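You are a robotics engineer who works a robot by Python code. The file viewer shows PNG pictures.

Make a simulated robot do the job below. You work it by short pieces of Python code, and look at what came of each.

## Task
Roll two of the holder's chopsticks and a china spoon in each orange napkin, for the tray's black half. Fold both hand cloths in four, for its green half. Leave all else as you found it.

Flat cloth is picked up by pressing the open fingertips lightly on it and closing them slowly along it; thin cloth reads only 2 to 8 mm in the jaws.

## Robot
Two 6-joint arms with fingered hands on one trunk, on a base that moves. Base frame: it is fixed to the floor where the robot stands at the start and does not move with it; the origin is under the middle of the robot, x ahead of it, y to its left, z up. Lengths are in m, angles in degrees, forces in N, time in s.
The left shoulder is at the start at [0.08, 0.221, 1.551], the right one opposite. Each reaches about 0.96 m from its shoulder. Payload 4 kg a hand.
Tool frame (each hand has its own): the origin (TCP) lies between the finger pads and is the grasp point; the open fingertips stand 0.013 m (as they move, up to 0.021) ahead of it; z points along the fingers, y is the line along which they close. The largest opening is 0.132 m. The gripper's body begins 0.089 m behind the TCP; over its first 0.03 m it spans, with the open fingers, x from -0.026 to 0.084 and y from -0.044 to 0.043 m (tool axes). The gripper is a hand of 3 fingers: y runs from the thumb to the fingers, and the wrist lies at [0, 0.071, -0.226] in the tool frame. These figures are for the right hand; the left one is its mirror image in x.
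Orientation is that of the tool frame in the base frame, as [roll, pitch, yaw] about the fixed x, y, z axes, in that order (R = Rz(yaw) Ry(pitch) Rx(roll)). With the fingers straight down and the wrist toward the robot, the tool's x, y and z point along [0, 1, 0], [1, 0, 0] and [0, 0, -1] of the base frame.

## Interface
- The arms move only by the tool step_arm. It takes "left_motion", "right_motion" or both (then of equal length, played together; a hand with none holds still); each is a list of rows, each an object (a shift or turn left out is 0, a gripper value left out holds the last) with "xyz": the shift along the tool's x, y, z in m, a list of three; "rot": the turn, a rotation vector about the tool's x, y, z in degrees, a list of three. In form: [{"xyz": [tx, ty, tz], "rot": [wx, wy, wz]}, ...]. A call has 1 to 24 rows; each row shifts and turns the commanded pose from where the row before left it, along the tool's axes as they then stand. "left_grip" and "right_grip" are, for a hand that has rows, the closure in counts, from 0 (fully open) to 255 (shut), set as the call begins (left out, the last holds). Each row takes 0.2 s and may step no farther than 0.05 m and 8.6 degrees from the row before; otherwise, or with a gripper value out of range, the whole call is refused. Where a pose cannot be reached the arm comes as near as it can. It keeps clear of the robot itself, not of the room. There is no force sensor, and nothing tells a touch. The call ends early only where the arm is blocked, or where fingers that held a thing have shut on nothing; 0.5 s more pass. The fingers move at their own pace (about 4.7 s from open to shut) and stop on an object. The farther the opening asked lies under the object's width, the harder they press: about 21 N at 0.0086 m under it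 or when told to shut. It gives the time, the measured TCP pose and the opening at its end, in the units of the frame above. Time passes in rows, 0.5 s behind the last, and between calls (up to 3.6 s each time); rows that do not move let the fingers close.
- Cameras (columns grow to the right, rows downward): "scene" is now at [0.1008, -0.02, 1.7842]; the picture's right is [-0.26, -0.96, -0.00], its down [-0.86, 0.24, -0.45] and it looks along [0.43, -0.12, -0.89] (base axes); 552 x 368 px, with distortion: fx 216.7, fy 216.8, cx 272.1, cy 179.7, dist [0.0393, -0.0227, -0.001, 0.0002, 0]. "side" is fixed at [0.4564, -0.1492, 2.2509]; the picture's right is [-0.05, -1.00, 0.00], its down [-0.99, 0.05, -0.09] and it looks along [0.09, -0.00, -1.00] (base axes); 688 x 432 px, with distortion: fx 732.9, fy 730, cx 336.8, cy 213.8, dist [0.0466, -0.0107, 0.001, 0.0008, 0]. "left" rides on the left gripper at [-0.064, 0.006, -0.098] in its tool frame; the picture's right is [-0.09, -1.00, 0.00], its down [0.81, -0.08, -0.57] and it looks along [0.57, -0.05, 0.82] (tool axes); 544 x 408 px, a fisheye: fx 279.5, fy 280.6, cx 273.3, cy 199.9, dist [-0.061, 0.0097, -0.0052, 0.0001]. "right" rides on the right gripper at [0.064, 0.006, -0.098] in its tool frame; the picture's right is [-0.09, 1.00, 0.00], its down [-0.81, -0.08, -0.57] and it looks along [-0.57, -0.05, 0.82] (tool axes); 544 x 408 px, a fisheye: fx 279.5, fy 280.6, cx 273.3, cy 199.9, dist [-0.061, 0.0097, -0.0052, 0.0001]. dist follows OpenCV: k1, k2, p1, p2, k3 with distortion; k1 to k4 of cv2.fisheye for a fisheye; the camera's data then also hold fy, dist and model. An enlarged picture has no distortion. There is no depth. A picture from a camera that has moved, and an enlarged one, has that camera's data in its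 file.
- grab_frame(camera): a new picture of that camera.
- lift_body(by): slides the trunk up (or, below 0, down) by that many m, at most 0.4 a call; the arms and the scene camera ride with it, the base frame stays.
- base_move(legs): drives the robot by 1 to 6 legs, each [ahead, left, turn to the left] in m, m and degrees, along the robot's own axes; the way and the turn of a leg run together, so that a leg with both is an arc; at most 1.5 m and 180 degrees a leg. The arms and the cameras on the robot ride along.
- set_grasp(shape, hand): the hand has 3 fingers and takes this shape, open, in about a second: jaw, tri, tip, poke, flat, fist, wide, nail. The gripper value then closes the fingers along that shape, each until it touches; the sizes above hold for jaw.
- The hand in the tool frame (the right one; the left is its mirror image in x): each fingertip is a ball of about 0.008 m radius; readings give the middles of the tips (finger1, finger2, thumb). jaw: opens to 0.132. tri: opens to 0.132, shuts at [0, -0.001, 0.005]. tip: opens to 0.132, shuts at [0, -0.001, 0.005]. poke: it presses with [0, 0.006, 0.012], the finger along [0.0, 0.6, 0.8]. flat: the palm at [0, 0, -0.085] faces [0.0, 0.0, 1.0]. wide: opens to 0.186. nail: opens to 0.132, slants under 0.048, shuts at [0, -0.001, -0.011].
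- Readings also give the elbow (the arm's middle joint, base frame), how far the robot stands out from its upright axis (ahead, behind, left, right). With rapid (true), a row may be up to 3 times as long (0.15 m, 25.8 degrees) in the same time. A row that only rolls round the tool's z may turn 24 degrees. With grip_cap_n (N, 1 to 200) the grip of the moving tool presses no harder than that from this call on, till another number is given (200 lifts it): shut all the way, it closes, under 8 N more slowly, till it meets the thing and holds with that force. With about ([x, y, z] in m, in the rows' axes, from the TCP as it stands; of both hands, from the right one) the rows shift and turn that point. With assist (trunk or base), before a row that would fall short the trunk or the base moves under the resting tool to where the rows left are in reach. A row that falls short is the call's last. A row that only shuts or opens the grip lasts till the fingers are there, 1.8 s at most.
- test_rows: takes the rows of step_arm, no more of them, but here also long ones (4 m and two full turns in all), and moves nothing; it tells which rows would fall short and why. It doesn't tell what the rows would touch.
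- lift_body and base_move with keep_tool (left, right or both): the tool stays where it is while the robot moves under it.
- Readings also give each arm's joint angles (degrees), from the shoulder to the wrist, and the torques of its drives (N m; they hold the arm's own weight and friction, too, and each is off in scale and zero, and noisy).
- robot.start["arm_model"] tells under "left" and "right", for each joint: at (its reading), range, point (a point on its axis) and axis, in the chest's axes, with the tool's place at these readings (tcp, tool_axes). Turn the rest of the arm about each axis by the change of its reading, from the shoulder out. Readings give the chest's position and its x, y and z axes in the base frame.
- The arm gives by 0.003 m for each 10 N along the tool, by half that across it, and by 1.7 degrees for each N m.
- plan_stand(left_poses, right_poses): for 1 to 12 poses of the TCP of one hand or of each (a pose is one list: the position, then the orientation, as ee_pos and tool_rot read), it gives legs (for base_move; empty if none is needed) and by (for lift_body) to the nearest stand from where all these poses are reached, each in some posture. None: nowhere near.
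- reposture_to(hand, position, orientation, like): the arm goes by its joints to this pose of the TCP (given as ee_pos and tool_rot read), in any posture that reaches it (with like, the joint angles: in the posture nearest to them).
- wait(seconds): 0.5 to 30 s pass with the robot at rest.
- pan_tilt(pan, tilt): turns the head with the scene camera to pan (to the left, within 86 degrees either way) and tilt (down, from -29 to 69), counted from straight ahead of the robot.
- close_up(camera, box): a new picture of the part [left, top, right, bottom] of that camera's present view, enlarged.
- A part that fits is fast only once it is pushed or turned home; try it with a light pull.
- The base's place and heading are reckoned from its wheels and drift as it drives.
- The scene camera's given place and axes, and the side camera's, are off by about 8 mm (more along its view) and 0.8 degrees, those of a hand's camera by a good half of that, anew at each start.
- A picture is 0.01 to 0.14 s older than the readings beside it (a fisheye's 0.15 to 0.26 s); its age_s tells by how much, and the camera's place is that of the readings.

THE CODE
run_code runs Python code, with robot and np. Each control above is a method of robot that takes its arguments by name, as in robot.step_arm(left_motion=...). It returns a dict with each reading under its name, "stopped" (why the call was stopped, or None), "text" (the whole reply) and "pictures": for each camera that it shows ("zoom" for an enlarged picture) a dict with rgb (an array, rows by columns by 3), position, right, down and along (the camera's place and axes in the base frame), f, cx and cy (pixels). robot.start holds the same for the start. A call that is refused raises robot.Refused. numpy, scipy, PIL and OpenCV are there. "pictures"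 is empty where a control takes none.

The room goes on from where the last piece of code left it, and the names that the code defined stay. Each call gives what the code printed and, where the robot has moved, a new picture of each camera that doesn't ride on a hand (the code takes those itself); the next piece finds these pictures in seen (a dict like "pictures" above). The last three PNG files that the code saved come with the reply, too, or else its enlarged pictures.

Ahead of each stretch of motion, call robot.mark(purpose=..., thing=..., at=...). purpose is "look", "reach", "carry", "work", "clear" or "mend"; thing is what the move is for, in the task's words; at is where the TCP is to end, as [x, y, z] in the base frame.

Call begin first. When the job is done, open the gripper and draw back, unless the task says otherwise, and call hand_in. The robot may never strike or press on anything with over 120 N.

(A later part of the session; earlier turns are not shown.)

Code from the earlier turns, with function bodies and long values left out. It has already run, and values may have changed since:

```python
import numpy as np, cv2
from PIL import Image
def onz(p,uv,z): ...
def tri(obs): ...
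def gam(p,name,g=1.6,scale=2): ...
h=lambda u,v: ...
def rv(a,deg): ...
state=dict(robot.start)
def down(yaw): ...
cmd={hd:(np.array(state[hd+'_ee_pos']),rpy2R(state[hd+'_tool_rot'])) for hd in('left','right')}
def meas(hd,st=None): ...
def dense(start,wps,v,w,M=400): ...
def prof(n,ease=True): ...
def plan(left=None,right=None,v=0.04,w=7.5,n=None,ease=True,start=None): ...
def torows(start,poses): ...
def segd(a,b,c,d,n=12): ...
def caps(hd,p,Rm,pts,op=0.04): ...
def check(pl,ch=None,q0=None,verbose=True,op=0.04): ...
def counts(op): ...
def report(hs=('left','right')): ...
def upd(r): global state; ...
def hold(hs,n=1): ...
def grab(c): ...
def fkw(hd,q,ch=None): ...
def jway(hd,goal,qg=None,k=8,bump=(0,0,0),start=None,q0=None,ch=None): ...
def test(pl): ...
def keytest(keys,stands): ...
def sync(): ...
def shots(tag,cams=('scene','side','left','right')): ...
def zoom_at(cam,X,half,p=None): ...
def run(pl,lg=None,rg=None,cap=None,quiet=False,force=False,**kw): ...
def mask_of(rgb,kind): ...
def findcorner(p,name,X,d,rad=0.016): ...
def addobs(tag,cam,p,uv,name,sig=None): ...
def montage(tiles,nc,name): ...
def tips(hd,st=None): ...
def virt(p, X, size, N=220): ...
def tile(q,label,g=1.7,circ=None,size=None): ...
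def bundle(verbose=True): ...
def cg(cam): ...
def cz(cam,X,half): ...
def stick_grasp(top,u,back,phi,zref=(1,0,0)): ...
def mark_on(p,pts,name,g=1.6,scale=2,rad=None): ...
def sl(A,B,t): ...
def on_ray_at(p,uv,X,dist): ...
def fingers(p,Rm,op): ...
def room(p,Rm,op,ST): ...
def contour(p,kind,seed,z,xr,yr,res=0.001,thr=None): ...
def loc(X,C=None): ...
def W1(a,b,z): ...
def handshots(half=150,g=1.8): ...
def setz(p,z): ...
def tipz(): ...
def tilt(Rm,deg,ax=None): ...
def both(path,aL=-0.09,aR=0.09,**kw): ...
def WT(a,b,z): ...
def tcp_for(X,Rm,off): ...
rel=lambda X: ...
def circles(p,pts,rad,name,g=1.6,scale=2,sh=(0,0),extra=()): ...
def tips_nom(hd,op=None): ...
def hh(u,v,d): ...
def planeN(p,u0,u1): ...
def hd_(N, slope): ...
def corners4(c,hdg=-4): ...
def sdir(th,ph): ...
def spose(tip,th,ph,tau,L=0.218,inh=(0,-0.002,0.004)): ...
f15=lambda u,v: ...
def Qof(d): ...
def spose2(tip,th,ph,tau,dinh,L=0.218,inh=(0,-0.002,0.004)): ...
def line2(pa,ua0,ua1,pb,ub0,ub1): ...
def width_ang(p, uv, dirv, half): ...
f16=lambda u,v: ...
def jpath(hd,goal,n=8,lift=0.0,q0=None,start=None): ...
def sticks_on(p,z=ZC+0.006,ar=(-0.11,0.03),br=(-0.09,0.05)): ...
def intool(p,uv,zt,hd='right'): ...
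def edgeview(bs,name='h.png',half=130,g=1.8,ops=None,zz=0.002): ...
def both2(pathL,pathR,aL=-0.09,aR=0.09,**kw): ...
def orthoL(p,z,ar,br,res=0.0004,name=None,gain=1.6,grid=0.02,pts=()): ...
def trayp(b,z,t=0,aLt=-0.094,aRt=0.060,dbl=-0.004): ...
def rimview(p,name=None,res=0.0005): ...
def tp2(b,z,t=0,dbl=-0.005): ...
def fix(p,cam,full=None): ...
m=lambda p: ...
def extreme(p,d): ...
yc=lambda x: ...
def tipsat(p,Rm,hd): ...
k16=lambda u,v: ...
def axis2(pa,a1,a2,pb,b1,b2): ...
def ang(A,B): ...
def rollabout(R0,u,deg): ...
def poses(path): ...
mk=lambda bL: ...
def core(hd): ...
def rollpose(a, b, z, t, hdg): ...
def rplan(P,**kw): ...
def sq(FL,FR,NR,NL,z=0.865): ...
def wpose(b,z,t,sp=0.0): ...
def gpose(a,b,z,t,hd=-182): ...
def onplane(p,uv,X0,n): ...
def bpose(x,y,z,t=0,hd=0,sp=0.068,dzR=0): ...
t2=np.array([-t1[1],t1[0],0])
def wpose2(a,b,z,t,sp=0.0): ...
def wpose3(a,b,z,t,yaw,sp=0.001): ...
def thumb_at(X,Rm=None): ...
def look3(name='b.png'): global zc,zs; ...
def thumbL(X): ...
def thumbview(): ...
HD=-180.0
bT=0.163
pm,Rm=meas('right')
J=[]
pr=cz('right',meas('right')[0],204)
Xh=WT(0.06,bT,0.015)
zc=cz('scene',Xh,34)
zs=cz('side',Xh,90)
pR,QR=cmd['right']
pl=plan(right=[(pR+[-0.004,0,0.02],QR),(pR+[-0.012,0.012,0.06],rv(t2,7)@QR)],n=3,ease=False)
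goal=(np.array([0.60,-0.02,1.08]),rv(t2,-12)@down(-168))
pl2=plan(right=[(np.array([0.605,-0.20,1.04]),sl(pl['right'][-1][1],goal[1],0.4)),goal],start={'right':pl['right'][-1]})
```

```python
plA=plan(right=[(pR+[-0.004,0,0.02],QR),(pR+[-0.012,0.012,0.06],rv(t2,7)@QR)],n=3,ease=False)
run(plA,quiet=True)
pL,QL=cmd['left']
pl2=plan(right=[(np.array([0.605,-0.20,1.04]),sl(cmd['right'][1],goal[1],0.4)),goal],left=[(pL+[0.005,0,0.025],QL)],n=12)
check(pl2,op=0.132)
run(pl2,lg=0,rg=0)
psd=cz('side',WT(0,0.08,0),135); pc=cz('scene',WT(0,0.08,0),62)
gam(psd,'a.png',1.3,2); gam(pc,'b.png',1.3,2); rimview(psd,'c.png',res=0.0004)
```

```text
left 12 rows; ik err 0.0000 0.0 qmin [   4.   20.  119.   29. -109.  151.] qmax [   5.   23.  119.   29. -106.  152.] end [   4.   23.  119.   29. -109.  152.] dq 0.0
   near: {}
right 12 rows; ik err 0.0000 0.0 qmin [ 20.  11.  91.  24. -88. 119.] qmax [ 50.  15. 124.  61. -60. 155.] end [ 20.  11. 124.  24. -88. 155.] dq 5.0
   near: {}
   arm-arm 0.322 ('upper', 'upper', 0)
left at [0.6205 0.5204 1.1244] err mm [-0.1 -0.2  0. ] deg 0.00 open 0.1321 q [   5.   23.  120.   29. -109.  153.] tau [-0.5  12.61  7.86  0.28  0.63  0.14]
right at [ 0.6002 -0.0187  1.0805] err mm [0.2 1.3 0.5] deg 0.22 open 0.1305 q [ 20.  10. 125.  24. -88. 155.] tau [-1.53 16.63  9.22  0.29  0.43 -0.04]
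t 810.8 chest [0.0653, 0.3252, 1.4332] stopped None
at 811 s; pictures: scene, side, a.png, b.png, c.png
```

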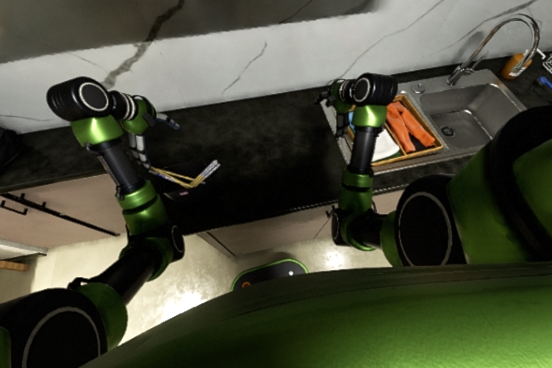

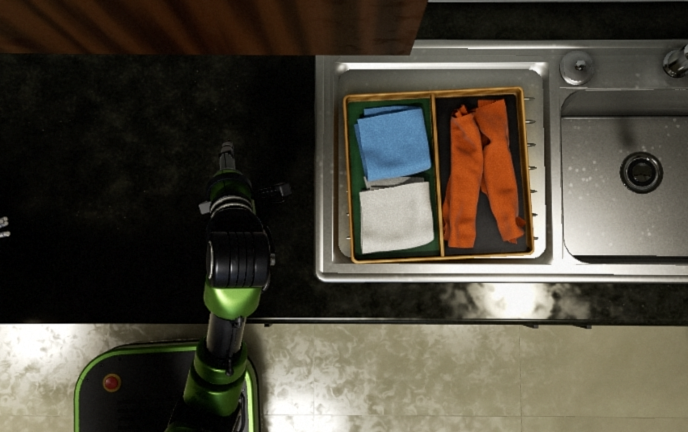

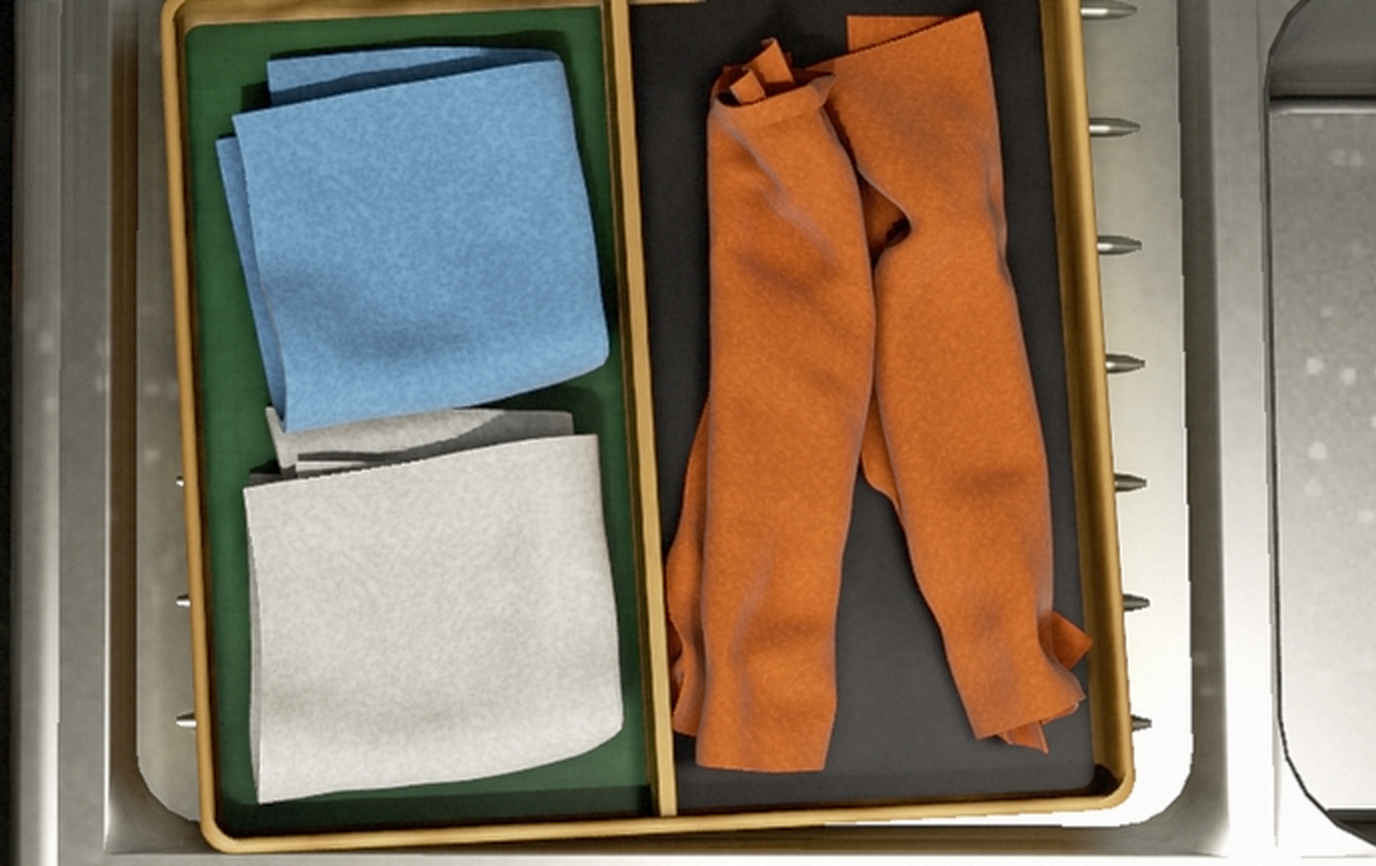

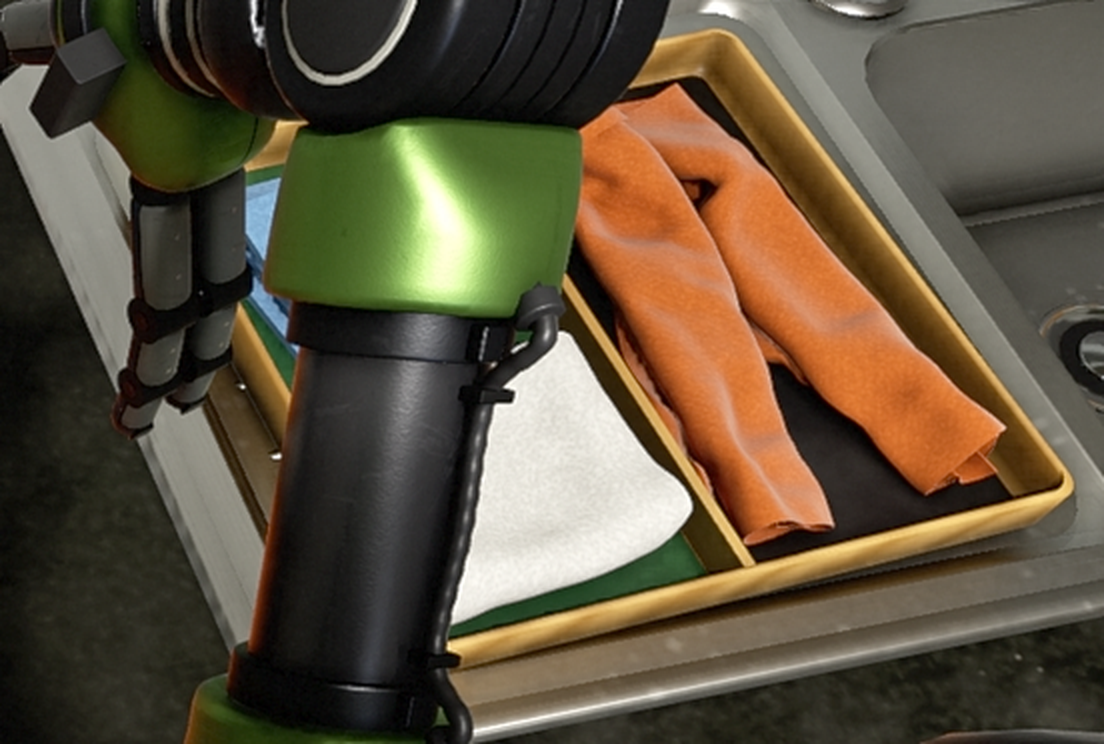

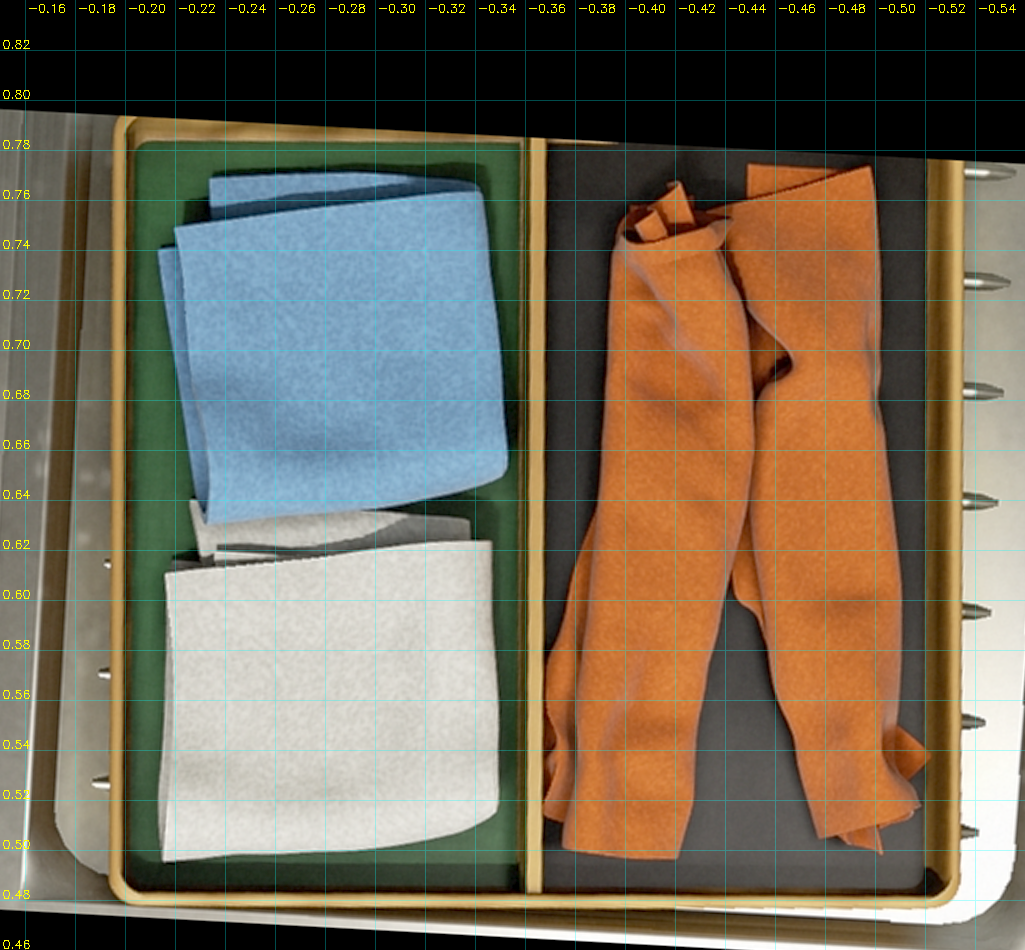

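```python
P0=robot.start['pictures']; print(P0.keys())
g=lambda im,k=1.4:(255*(im/255.)**(1/k)).astype(np.uint8)
s0=P0['side']['rgb']; s1=grab('side')['rgb']
Image.fromarray(np.vstack([cv2.resize(g(s0),None,fx=1.6,fy=1.6,interpolation=cv2.INTER_CUBIC),cv2.resize(g(s1),None,fx=1.6,fy=1.6,interpolation=cv2.INTER_CUBIC)])).save('a.png')
c0=P0['scene']['rgb']; c1=grab('scene')['rgb']
Image.fromarray(np.vstack([cv2.resize(g(c0),None,fx=2,fy=2,interpolation=cv2.INTER_CUBIC),cv2.resize(g(c1),None,fx=2,fy=2,interpolation=cv2.INTER_CUBIC)])).save('b.png')
zh=cz('scene',[0.57,0.5,0.95],50); zl=cg('left')
Image.fromarray(np.hstack([cv2.resize(g(zh['rgb'],1.6),(900,600),interpolation=cv2.INTER_CUBIC),cv2.resize(g(zl['rgb'],1.6),(800,600),interpolation=cv2.INTER_CUBIC)])).save('c.png')
```

```text
dict_keys(['scene', 'right', 'left', 'side'])
at 811 s; pictures: a.png, b.png, c.png
```

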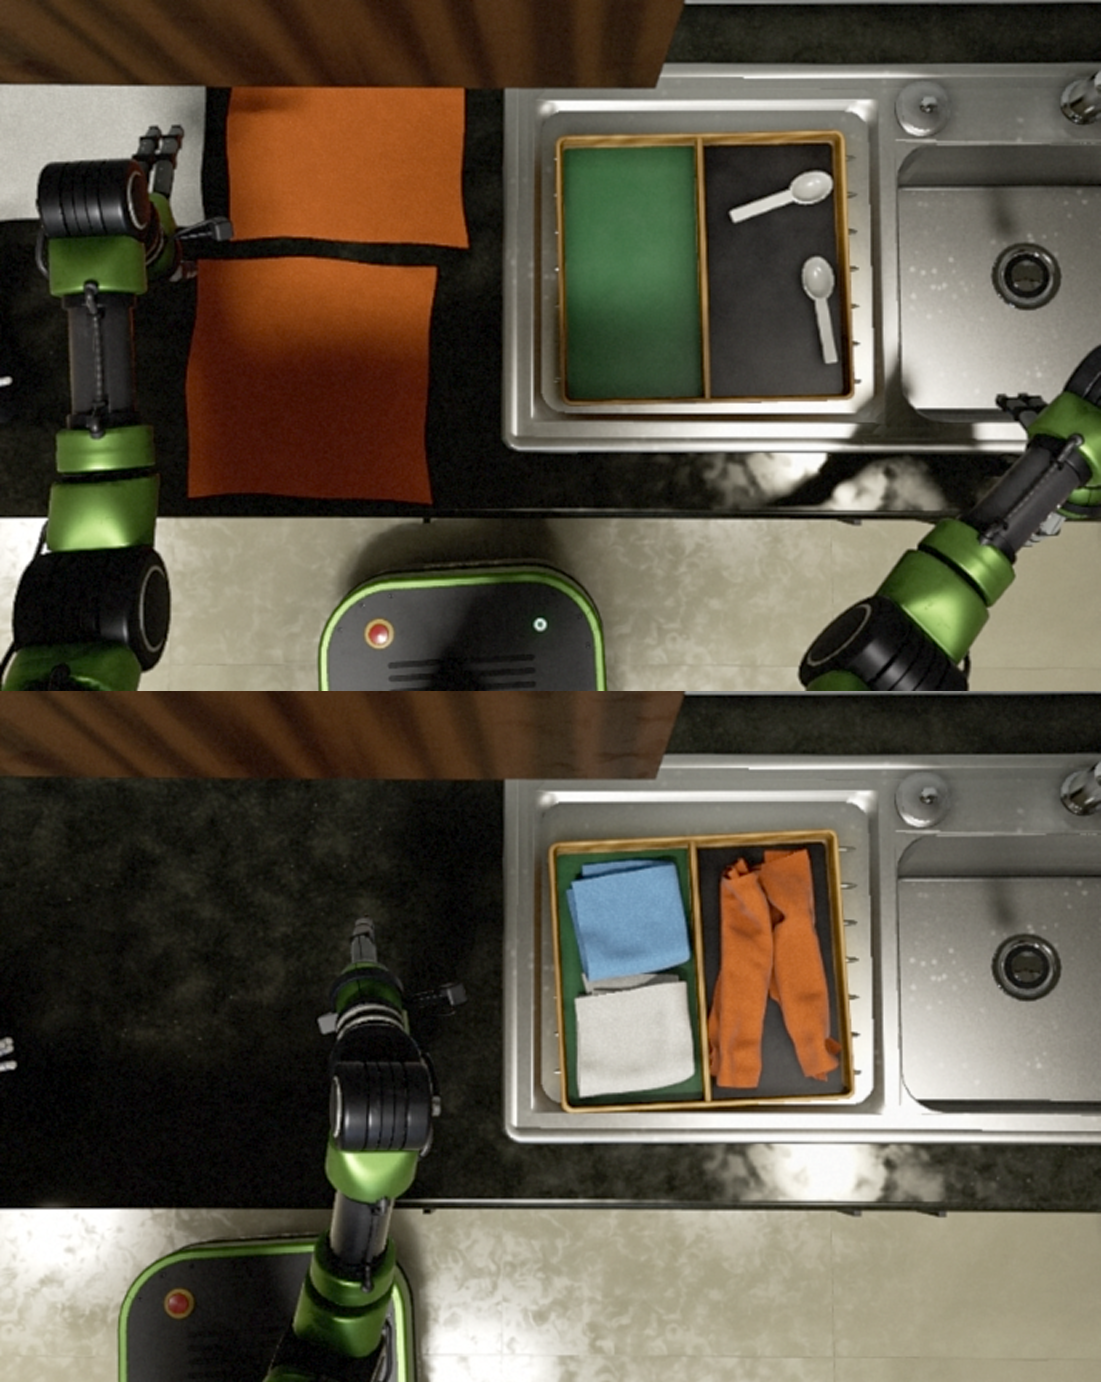

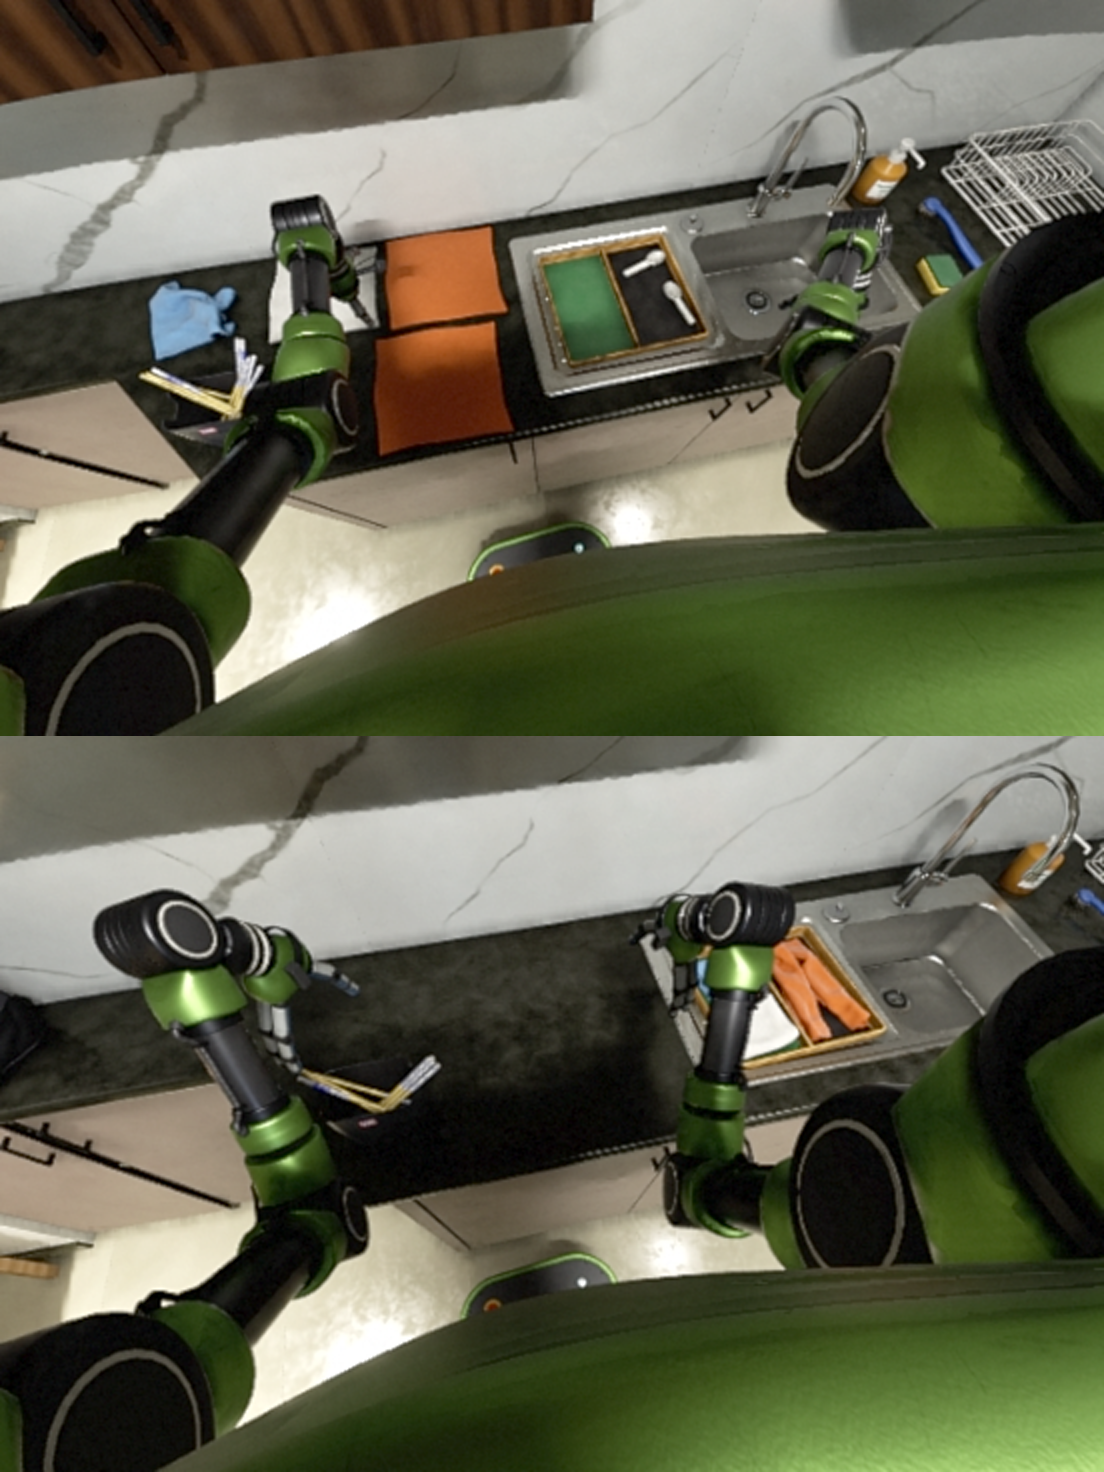

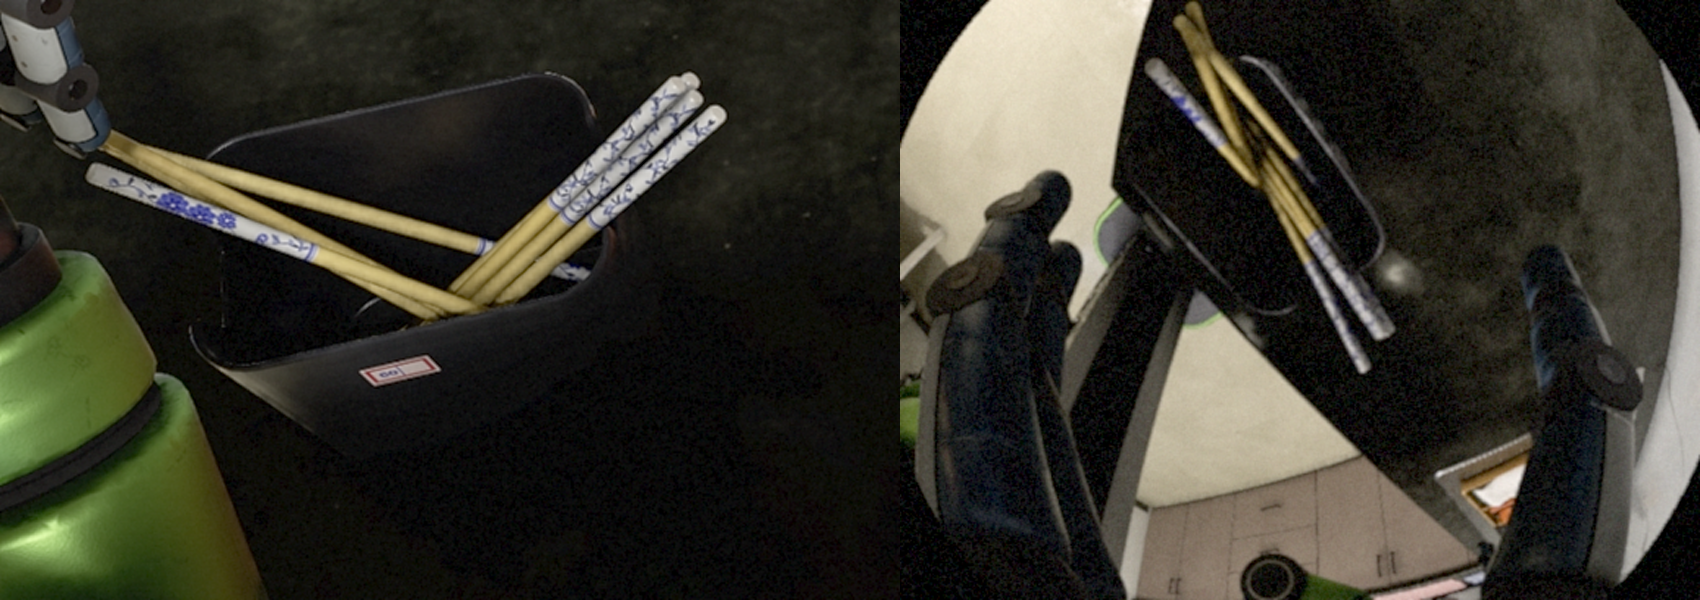

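Request:
hand_in()

```text
Handed in.
```

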